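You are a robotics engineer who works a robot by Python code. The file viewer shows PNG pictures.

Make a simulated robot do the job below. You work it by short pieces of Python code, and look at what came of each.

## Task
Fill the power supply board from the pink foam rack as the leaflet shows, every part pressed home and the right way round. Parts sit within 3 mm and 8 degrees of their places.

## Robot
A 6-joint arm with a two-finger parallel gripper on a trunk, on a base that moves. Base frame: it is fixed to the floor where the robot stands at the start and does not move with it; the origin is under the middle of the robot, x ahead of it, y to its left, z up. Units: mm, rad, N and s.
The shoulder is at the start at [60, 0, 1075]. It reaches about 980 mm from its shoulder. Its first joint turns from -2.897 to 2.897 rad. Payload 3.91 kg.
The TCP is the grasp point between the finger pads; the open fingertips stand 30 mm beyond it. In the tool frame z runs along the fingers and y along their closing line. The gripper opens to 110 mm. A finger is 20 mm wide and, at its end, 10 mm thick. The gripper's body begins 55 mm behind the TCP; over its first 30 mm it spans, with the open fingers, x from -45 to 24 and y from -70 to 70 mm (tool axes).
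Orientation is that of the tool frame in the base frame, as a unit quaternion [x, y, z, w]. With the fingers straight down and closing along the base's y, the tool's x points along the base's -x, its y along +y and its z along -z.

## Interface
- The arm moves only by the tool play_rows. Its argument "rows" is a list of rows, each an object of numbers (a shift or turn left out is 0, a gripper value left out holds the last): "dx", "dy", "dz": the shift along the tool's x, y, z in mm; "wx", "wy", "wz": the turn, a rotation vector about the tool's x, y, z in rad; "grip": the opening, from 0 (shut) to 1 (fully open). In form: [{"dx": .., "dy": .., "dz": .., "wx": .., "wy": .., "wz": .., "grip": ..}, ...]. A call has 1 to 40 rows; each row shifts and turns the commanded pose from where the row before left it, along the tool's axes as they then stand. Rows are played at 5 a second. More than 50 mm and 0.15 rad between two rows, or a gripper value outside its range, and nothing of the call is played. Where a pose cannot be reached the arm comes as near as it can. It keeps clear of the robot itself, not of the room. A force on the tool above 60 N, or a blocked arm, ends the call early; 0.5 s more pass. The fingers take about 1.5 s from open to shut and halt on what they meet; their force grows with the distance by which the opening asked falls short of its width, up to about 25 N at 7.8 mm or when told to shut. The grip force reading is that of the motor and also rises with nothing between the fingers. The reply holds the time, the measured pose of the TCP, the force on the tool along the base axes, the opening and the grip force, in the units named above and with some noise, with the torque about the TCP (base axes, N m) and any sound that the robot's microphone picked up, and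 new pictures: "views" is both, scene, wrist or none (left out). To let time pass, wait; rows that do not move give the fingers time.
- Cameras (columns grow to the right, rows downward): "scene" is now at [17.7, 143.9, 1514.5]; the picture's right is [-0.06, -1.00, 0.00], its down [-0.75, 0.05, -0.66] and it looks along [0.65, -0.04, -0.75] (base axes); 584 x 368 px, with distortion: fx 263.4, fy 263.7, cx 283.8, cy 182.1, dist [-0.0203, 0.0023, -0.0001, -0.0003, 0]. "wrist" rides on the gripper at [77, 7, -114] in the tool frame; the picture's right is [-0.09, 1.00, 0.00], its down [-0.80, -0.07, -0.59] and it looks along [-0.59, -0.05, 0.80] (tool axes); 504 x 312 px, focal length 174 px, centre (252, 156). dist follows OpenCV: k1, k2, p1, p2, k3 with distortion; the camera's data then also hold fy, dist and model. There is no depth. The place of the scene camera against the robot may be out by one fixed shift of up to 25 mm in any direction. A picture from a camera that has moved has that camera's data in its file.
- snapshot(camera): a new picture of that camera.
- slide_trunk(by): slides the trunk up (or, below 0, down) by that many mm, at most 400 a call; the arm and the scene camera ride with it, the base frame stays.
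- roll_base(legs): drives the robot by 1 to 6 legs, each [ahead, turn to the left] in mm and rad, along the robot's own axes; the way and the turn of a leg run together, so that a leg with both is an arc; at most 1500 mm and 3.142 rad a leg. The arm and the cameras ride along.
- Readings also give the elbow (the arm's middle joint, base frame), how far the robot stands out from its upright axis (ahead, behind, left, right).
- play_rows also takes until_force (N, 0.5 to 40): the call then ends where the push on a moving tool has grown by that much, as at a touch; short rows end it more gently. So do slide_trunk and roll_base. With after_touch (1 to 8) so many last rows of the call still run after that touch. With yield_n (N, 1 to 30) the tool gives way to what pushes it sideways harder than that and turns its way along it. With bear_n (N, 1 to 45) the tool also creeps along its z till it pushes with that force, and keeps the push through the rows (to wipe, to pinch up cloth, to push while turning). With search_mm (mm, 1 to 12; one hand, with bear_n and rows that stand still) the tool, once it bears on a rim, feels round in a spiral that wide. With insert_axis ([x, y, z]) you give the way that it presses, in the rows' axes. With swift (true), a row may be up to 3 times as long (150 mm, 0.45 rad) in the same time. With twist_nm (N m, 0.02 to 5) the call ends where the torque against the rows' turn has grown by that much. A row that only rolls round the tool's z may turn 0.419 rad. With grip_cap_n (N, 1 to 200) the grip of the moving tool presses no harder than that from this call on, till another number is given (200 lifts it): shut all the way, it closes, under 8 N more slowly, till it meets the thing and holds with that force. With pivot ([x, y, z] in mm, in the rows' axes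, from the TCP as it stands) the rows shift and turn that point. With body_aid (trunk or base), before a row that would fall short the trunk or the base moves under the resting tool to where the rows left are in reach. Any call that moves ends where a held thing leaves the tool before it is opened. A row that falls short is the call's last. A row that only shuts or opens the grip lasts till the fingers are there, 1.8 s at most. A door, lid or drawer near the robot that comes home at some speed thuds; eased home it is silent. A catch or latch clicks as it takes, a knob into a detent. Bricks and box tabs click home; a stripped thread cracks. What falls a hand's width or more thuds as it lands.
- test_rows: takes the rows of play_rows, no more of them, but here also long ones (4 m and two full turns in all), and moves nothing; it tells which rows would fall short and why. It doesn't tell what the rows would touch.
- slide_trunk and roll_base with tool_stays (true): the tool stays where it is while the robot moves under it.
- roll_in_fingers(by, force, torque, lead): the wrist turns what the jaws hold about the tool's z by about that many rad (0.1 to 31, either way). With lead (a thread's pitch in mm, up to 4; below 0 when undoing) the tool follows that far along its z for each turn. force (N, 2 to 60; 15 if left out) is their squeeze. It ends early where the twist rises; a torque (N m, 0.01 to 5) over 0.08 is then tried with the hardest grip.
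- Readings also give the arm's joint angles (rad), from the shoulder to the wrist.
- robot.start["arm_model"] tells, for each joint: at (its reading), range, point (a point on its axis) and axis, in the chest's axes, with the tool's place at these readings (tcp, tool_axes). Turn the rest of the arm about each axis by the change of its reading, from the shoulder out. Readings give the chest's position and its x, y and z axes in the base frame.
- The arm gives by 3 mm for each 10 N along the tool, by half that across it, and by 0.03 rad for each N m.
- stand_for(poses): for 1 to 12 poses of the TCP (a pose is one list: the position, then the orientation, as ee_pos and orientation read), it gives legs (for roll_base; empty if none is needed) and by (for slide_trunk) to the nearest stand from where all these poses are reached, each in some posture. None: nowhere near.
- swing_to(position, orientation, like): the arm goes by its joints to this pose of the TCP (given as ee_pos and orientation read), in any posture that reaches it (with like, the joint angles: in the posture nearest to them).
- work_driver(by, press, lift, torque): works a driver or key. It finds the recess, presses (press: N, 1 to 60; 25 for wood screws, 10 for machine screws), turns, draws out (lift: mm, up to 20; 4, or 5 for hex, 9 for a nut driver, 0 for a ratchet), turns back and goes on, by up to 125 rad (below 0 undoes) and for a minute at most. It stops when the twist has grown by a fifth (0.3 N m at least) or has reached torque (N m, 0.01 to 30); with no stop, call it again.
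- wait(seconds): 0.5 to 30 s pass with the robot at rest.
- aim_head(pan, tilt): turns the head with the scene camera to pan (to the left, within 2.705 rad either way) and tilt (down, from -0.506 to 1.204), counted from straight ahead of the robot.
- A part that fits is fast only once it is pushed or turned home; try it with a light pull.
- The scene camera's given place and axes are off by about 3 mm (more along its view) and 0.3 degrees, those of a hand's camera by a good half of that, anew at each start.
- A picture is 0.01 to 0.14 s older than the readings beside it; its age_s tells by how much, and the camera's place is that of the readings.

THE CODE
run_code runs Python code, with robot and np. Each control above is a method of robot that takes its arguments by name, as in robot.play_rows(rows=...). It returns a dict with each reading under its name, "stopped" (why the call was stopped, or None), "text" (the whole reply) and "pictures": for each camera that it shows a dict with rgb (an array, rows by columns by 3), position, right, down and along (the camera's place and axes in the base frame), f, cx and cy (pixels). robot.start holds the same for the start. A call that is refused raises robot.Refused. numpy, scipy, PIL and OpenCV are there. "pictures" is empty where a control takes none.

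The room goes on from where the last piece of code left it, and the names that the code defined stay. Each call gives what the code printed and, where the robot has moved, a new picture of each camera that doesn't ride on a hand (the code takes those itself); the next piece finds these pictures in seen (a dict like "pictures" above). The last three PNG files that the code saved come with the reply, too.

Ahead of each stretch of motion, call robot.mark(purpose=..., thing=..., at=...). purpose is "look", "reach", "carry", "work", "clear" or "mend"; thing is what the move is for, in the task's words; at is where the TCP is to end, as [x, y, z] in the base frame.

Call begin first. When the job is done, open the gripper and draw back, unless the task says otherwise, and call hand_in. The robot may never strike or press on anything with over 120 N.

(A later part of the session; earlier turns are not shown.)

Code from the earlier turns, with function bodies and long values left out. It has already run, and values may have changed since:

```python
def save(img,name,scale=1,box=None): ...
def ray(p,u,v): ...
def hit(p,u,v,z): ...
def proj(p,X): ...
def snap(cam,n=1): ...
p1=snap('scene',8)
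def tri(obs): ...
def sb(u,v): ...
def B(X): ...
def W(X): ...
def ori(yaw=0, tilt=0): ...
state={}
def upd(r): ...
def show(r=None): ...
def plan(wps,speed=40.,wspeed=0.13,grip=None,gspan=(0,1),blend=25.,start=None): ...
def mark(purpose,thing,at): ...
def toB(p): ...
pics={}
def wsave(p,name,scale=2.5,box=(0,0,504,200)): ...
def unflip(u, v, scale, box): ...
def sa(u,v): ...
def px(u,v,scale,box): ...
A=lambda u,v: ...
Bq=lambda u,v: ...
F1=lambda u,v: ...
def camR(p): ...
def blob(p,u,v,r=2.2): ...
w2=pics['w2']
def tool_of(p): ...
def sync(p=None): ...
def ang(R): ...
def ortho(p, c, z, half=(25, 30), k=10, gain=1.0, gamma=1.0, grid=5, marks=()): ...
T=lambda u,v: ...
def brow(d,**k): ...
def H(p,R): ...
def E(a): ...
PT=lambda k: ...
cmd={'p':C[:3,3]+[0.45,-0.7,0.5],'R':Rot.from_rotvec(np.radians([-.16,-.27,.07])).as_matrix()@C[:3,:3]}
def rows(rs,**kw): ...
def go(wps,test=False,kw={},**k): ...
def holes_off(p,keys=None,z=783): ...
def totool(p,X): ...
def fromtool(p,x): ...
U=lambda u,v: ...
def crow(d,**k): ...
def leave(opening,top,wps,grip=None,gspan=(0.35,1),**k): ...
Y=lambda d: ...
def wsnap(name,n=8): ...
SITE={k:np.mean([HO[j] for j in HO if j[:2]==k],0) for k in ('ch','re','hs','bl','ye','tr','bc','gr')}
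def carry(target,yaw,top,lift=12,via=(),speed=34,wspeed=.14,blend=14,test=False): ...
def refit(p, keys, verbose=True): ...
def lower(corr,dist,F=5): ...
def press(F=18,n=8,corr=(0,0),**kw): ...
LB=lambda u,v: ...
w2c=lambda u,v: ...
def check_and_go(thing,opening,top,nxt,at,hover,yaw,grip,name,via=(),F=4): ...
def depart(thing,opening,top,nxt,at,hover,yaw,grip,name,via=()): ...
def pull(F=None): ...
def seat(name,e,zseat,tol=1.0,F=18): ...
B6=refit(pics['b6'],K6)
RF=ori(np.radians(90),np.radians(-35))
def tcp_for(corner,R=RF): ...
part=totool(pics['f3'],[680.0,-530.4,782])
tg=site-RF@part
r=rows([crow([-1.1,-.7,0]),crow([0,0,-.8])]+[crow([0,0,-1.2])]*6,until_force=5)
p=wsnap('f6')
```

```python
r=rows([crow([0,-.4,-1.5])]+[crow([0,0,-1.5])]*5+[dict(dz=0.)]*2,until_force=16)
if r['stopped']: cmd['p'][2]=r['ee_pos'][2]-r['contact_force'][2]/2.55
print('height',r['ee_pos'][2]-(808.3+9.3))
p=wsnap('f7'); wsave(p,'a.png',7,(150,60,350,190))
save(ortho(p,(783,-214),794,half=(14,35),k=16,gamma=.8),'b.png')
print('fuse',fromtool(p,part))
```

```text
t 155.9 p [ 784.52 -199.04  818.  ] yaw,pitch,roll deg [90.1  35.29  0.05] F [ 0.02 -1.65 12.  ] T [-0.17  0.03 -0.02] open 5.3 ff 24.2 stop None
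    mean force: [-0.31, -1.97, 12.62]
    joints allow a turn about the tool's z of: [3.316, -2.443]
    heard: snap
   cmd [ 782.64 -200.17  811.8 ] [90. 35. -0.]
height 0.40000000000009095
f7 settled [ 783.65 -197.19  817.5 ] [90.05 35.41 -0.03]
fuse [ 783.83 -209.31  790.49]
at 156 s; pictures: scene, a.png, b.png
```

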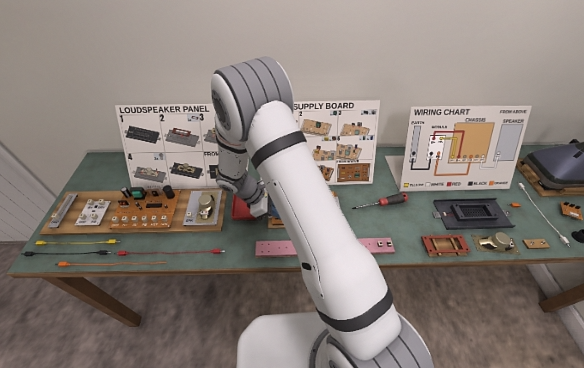

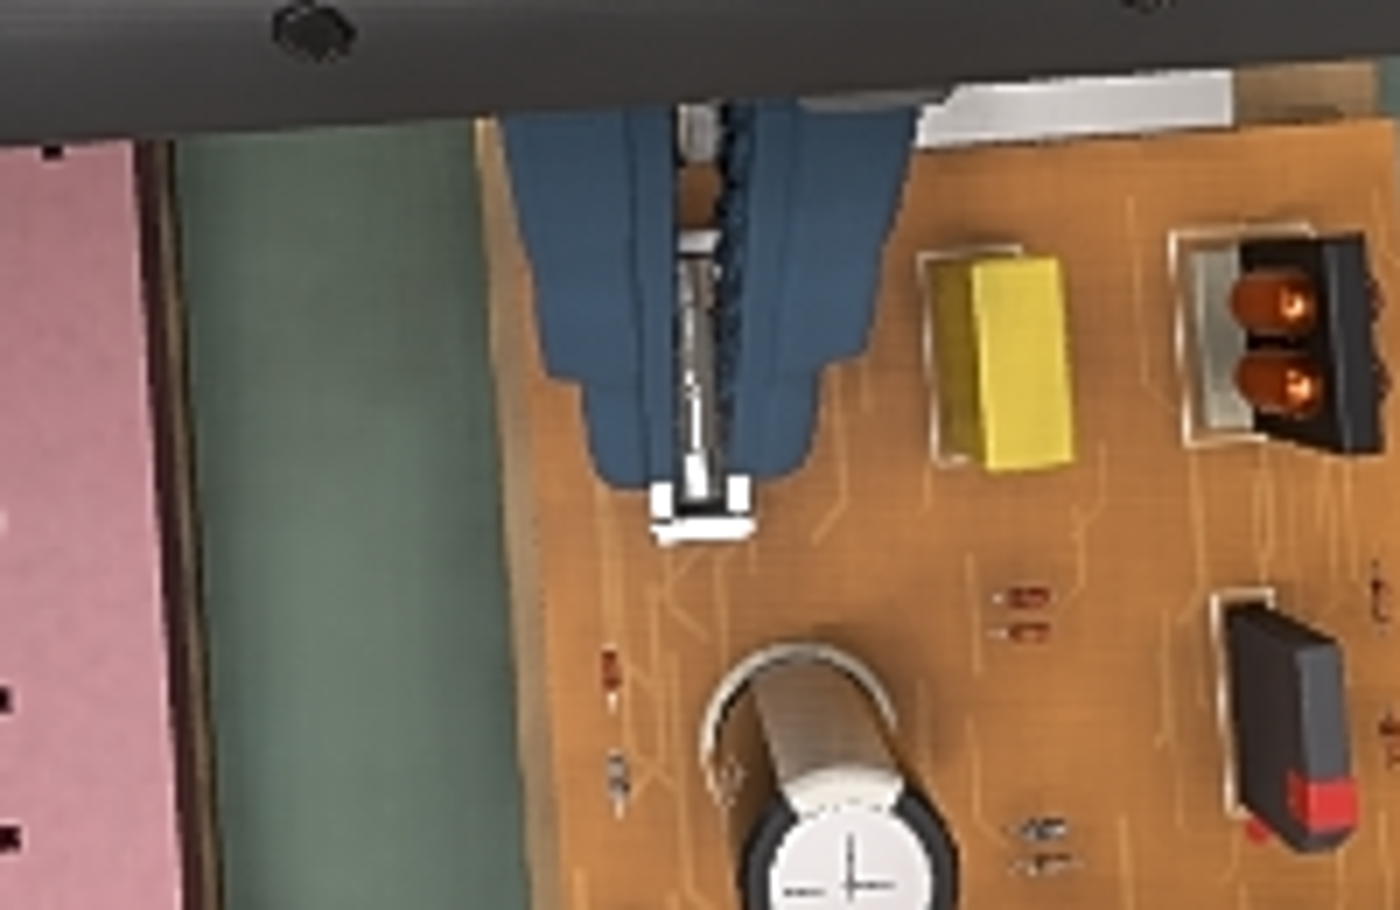

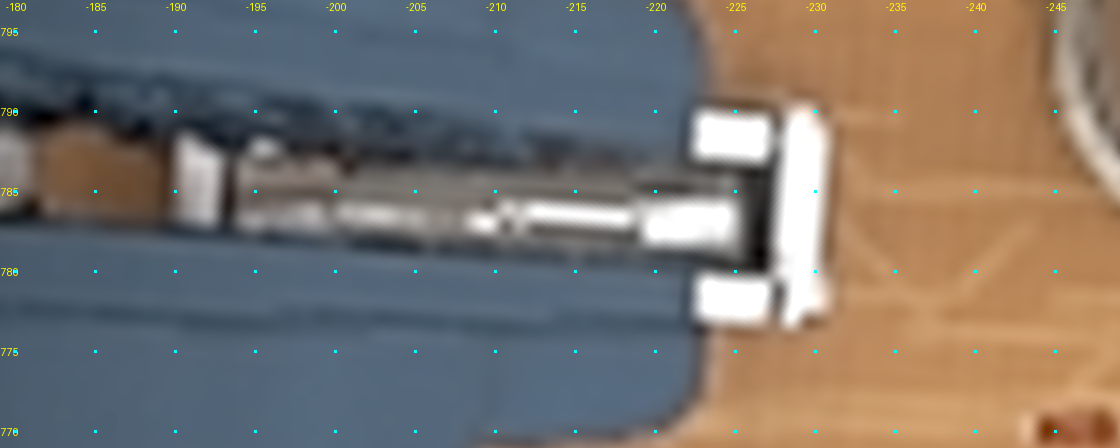

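```python
z_=state['r']['ee_pos'][2]
r=rows([crow([0,0,3]),crow([0,0,2.2]),crow([0,0,1.3]),dict(dz=0.),dict(dz=0.)])
if r['mean force'][2]<-1 and r['ee_pos'][2]<z_+1.3:
    end=cmd['p']+[10,0,115]
    mark('clear','fuse',end)
    rows([dict(grip=15/110)])
    go([(cmd['p']+[0,0,40],RF),(end,RF)],grip=1.0,gspan=(.45,1),speed=24)
    p=wsnap('z1'); save(ortho(p,(825,-293),790,half=(75,125),k=6,grid=0),'a.png'); wsave(p,'b.png',3)
```

```text
t 157.0 p [ 784.67 -199.28  818.2 ] yaw,pitch,roll deg [90.21 35.1   0.41] F [-3.38  1.32 -1.  ] T [ 0.04  0.08 -0.01] open 5.3 ff 23.7 stop None
    mean force: [-3.18, -0.39, -2.17]
    joints allow a turn about the tool's z of: [3.316, -2.443]
   cmd [ 782.64 -200.17  818.3 ] [90. 35. -0.]
t 157.8 p [ 785.14 -198.57  819.3 ] yaw,pitch,roll deg [89.93 35.06  0.06] F [-0.61  0.45 -0.1 ] T [ 0.02 -0.01 -0.02] open 15.3 ff 0.0 stop None
    mean force: [-1.44, 0.12, -0.66]
    joints allow a turn about the tool's z of: [3.316, -2.443]
   cmd [ 782.64 -200.17  818.3 ] [90. 35. -0.]
t 159.7 p [ 793.87 -202.51  933.6 ] yaw,pitch,roll deg [90.07 34.75 -0.28] F [ 0.08 -0.95  0.3 ] T [ 0.   -0.03  0.  ] open 109.0 ff 0.6 stop None
    joints allow a turn about the tool's z of: [3.491, -2.269]
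   cmd [ 792.64 -200.17  933.3 ] [90. 35. -0.]
z1 settled [ 794.29 -201.47  934.5 ] [90.02 34.73 -0.25]
at 160 s; pictures: scene, a.png, b.png
```

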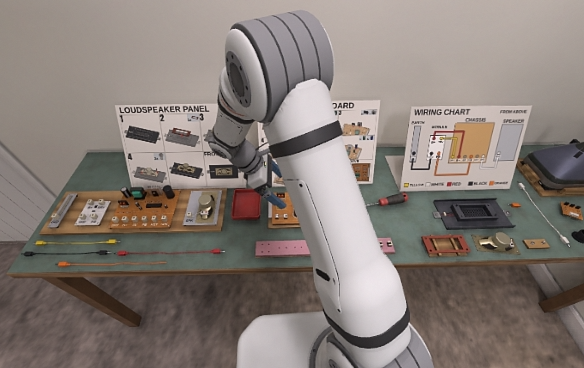

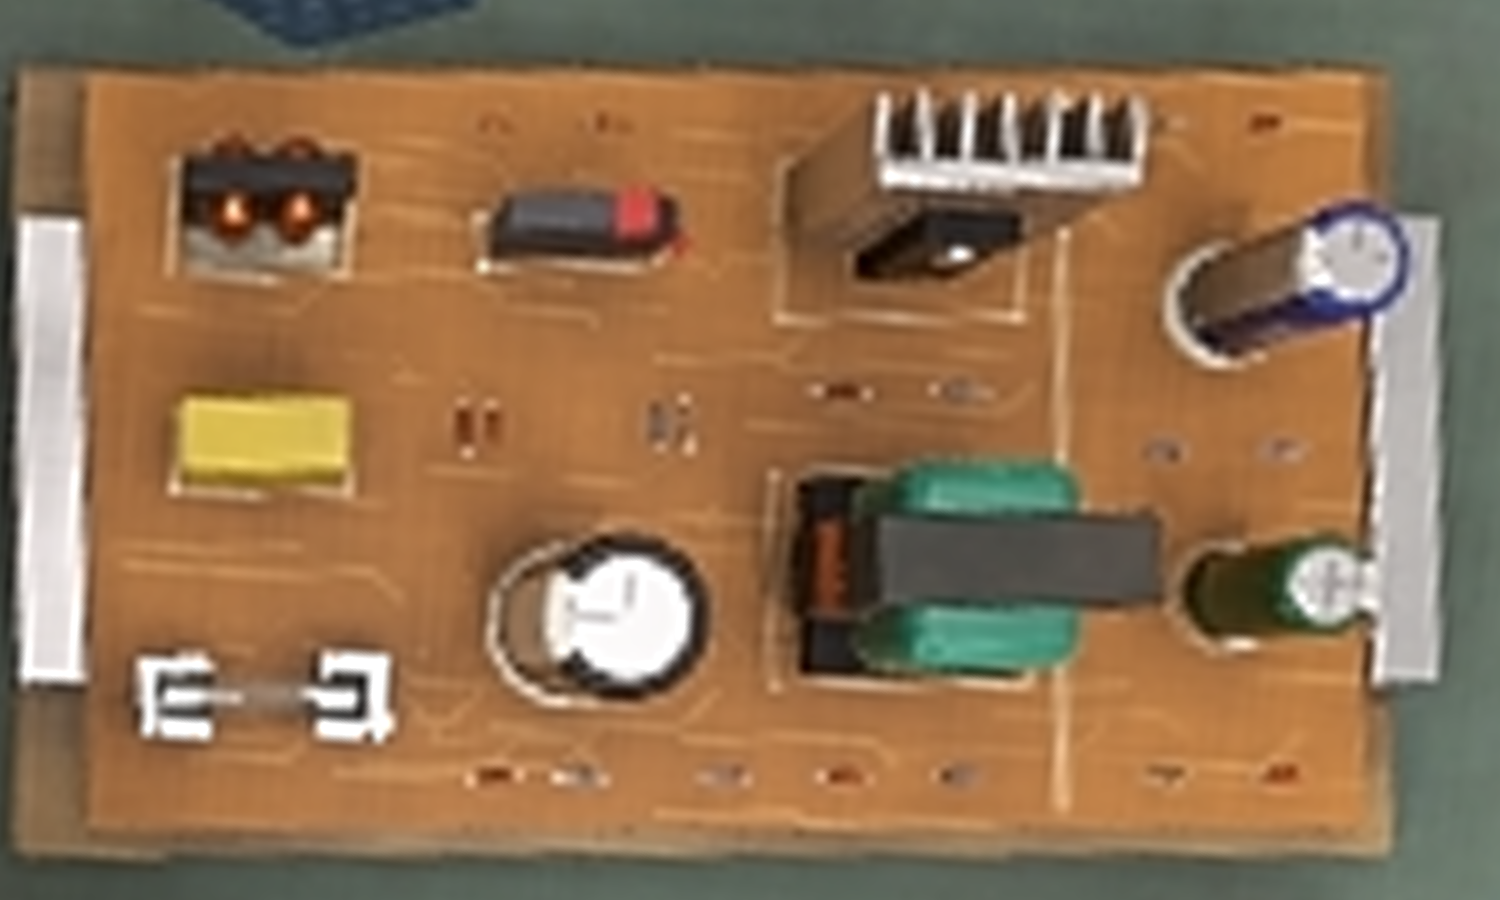

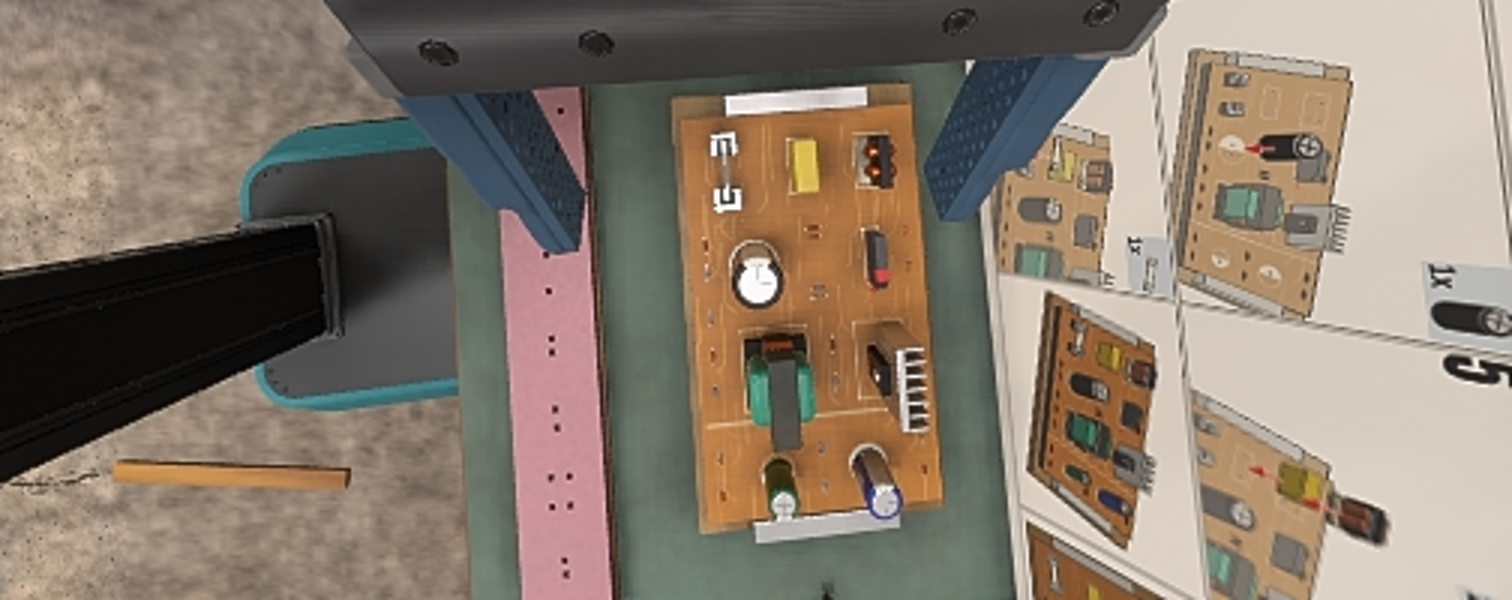

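```python
z1=pics['z1']
tiles=[]
tops=[('tr',SITE['tr'],823.6),('re',SITE['re'],801),('hs',np.array([866.05,-322.7,0]),819),('bc',SITE['bc'],822),('ye',SITE['ye'],800.7),('ch',SITE['ch'],807.7),('gr',SITE['gr'],809),('bl',SITE['bl'],812.4),('fu',np.array([783.4,-213.6,0]),794)]
for k,c,z in tops:
    tiles.append(ortho(z1,c[:2],z,half=(16,25),k=8,grid=0,marks=[[(c[0]-16,c[1]),(c[0]+16,c[1])],[(c[0],c[1]-25),(c[0],c[1]+25)]]))
save(np.vstack([np.hstack(tiles[i:i+3]) for i in (0,3,6)]),'a.png')
ws=robot.start['pictures']['wrist']
print('stick start',hit(ws,169.5,32,10),hit(ws,156,0,10))
print('stick now',W(hit(z1,*F1(349,479),10)),W(hit(z1,*F1(115,470),10)))
print(robot.start['pictures']['wrist']['position'])
s9=snap('scene',4); save(np.vstack([p1['rgb'][90:290],s9['rgb'][90:290]]),'b.png',2)
```

```text
stick start [ 196.33 -752.92   10.  ] [  64.77 -772.08   10.  ]
stick now [ 204.97 -754.7    10.  ] [-216.07 -793.64   10.  ]
[ 215.1 -307.3 1165.4]
at 160 s; pictures: a.png, b.png
```

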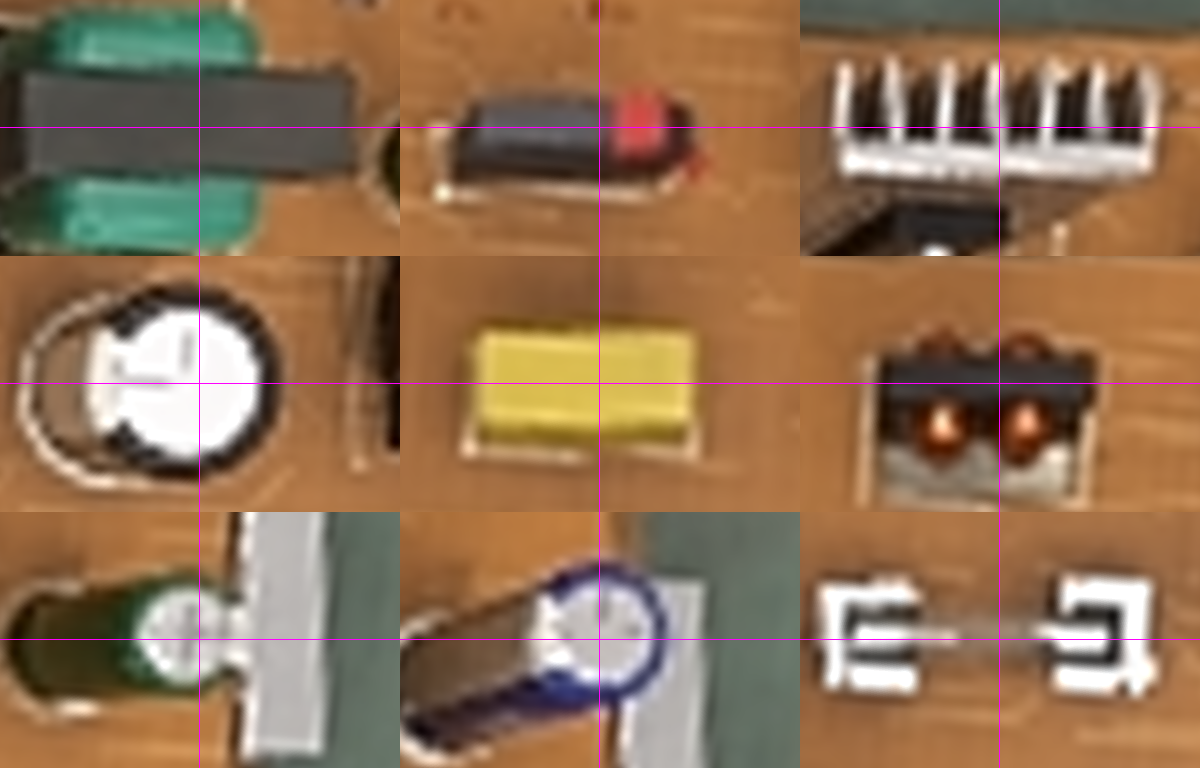

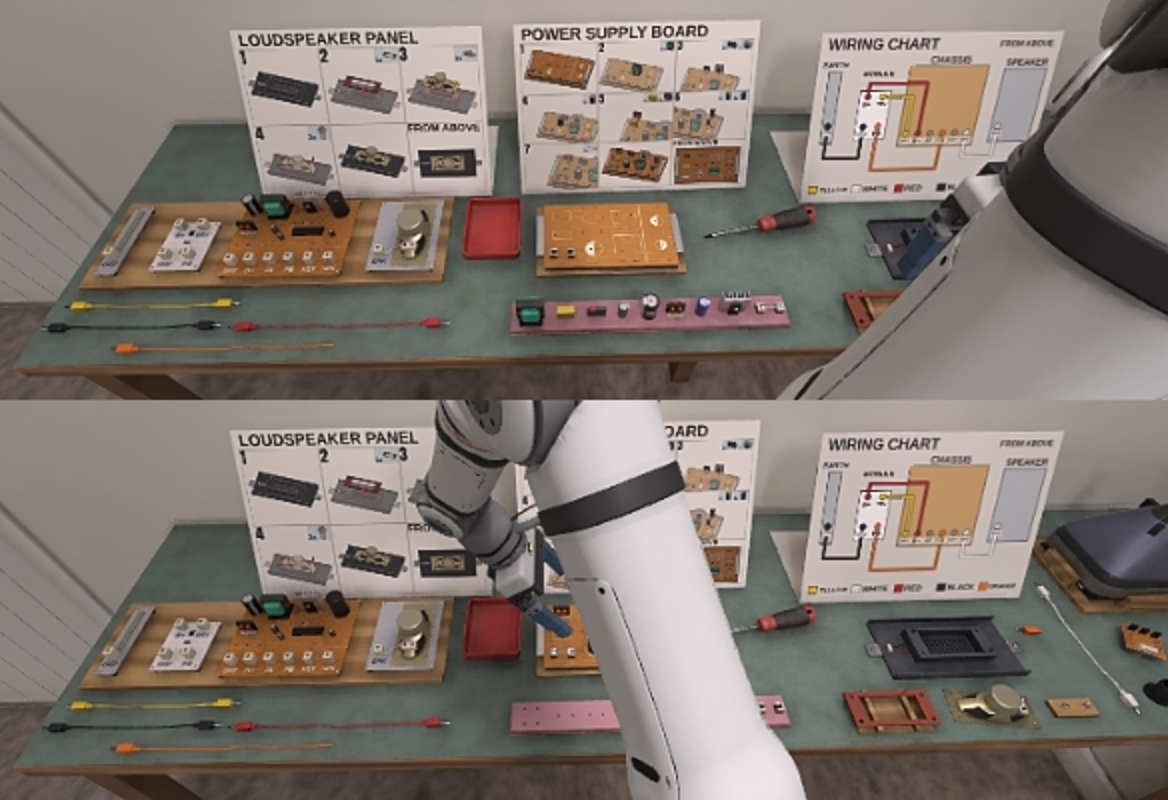

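```python
z1=wsnap('z2',16)
def circ(c,r): a=np.linspace(0,2*np.pi,60); return [(c[0]+r*np.cos(x),c[1]+r*np.sin(x)) for x in a]
off=np.array([0,1.2])
T_=[]
for k,r_ in (('bl',8.8),('gr',7.7)):
    c=SITE[k][:2]+off
    T_.append(np.hstack([ortho(z1,c-[0,8],783,half=(16,26),k=13,grid=0,gamma=.8),ortho(z1,c-[0,8],783,half=(16,26),k=13,grid=0,gamma=.8,marks=[circ(c,r_),circ(c,r_+1.6)])]))
save(np.vstack(T_),'a.png')
Uz=lambda u,v:unflip(u,v,7,(150,30,350,160))
print('blue top in rack',tri([(pics['h2'],*proj(pics['h2'],[680.7,-425.9,803])[0]),(pics['u1'],*proj(pics['u1'],[681.1,-425.0,803])[0]),(pics['u3'],*proj(pics['u3'],[680.6,-425.2,803])[0]),(pics['w0'],*A(506,255)),(pics['w1'],*F1(1079,439))]))
```

```text
z2 settled [ 794.29 -201.47  934.5 ] [90.02 34.73 -0.25]
blue top in rack (array([ 680.85, -425.36,  803.03]), [array([ 0.1, -0.8]), array([-0.2,  0.4]), array([0.3, 0.2]), array([-0.2,  0.2]), array([ 0. , -0.6])])
at 160 s; pictures: a.png
```

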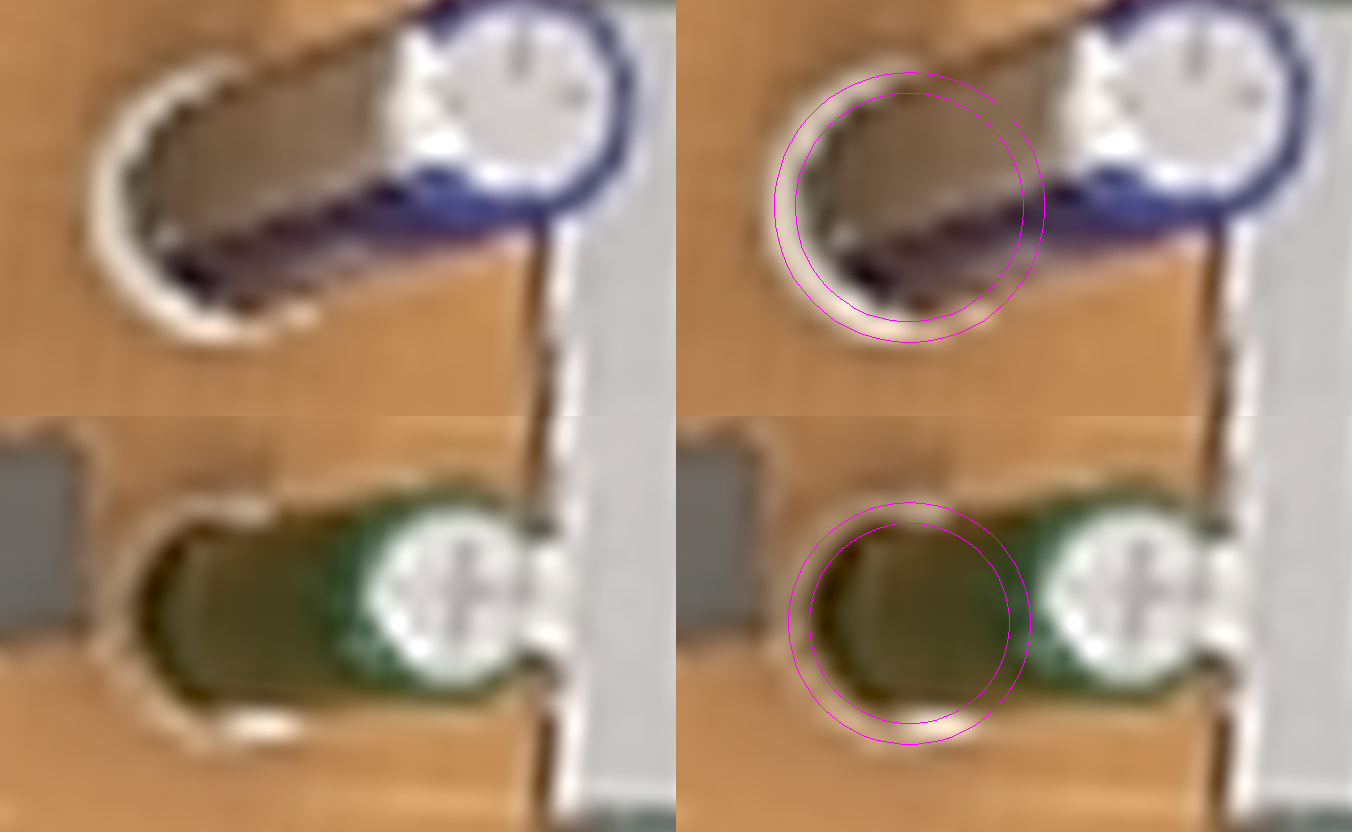

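Request:
hand_in()

```text
Handed in.
```

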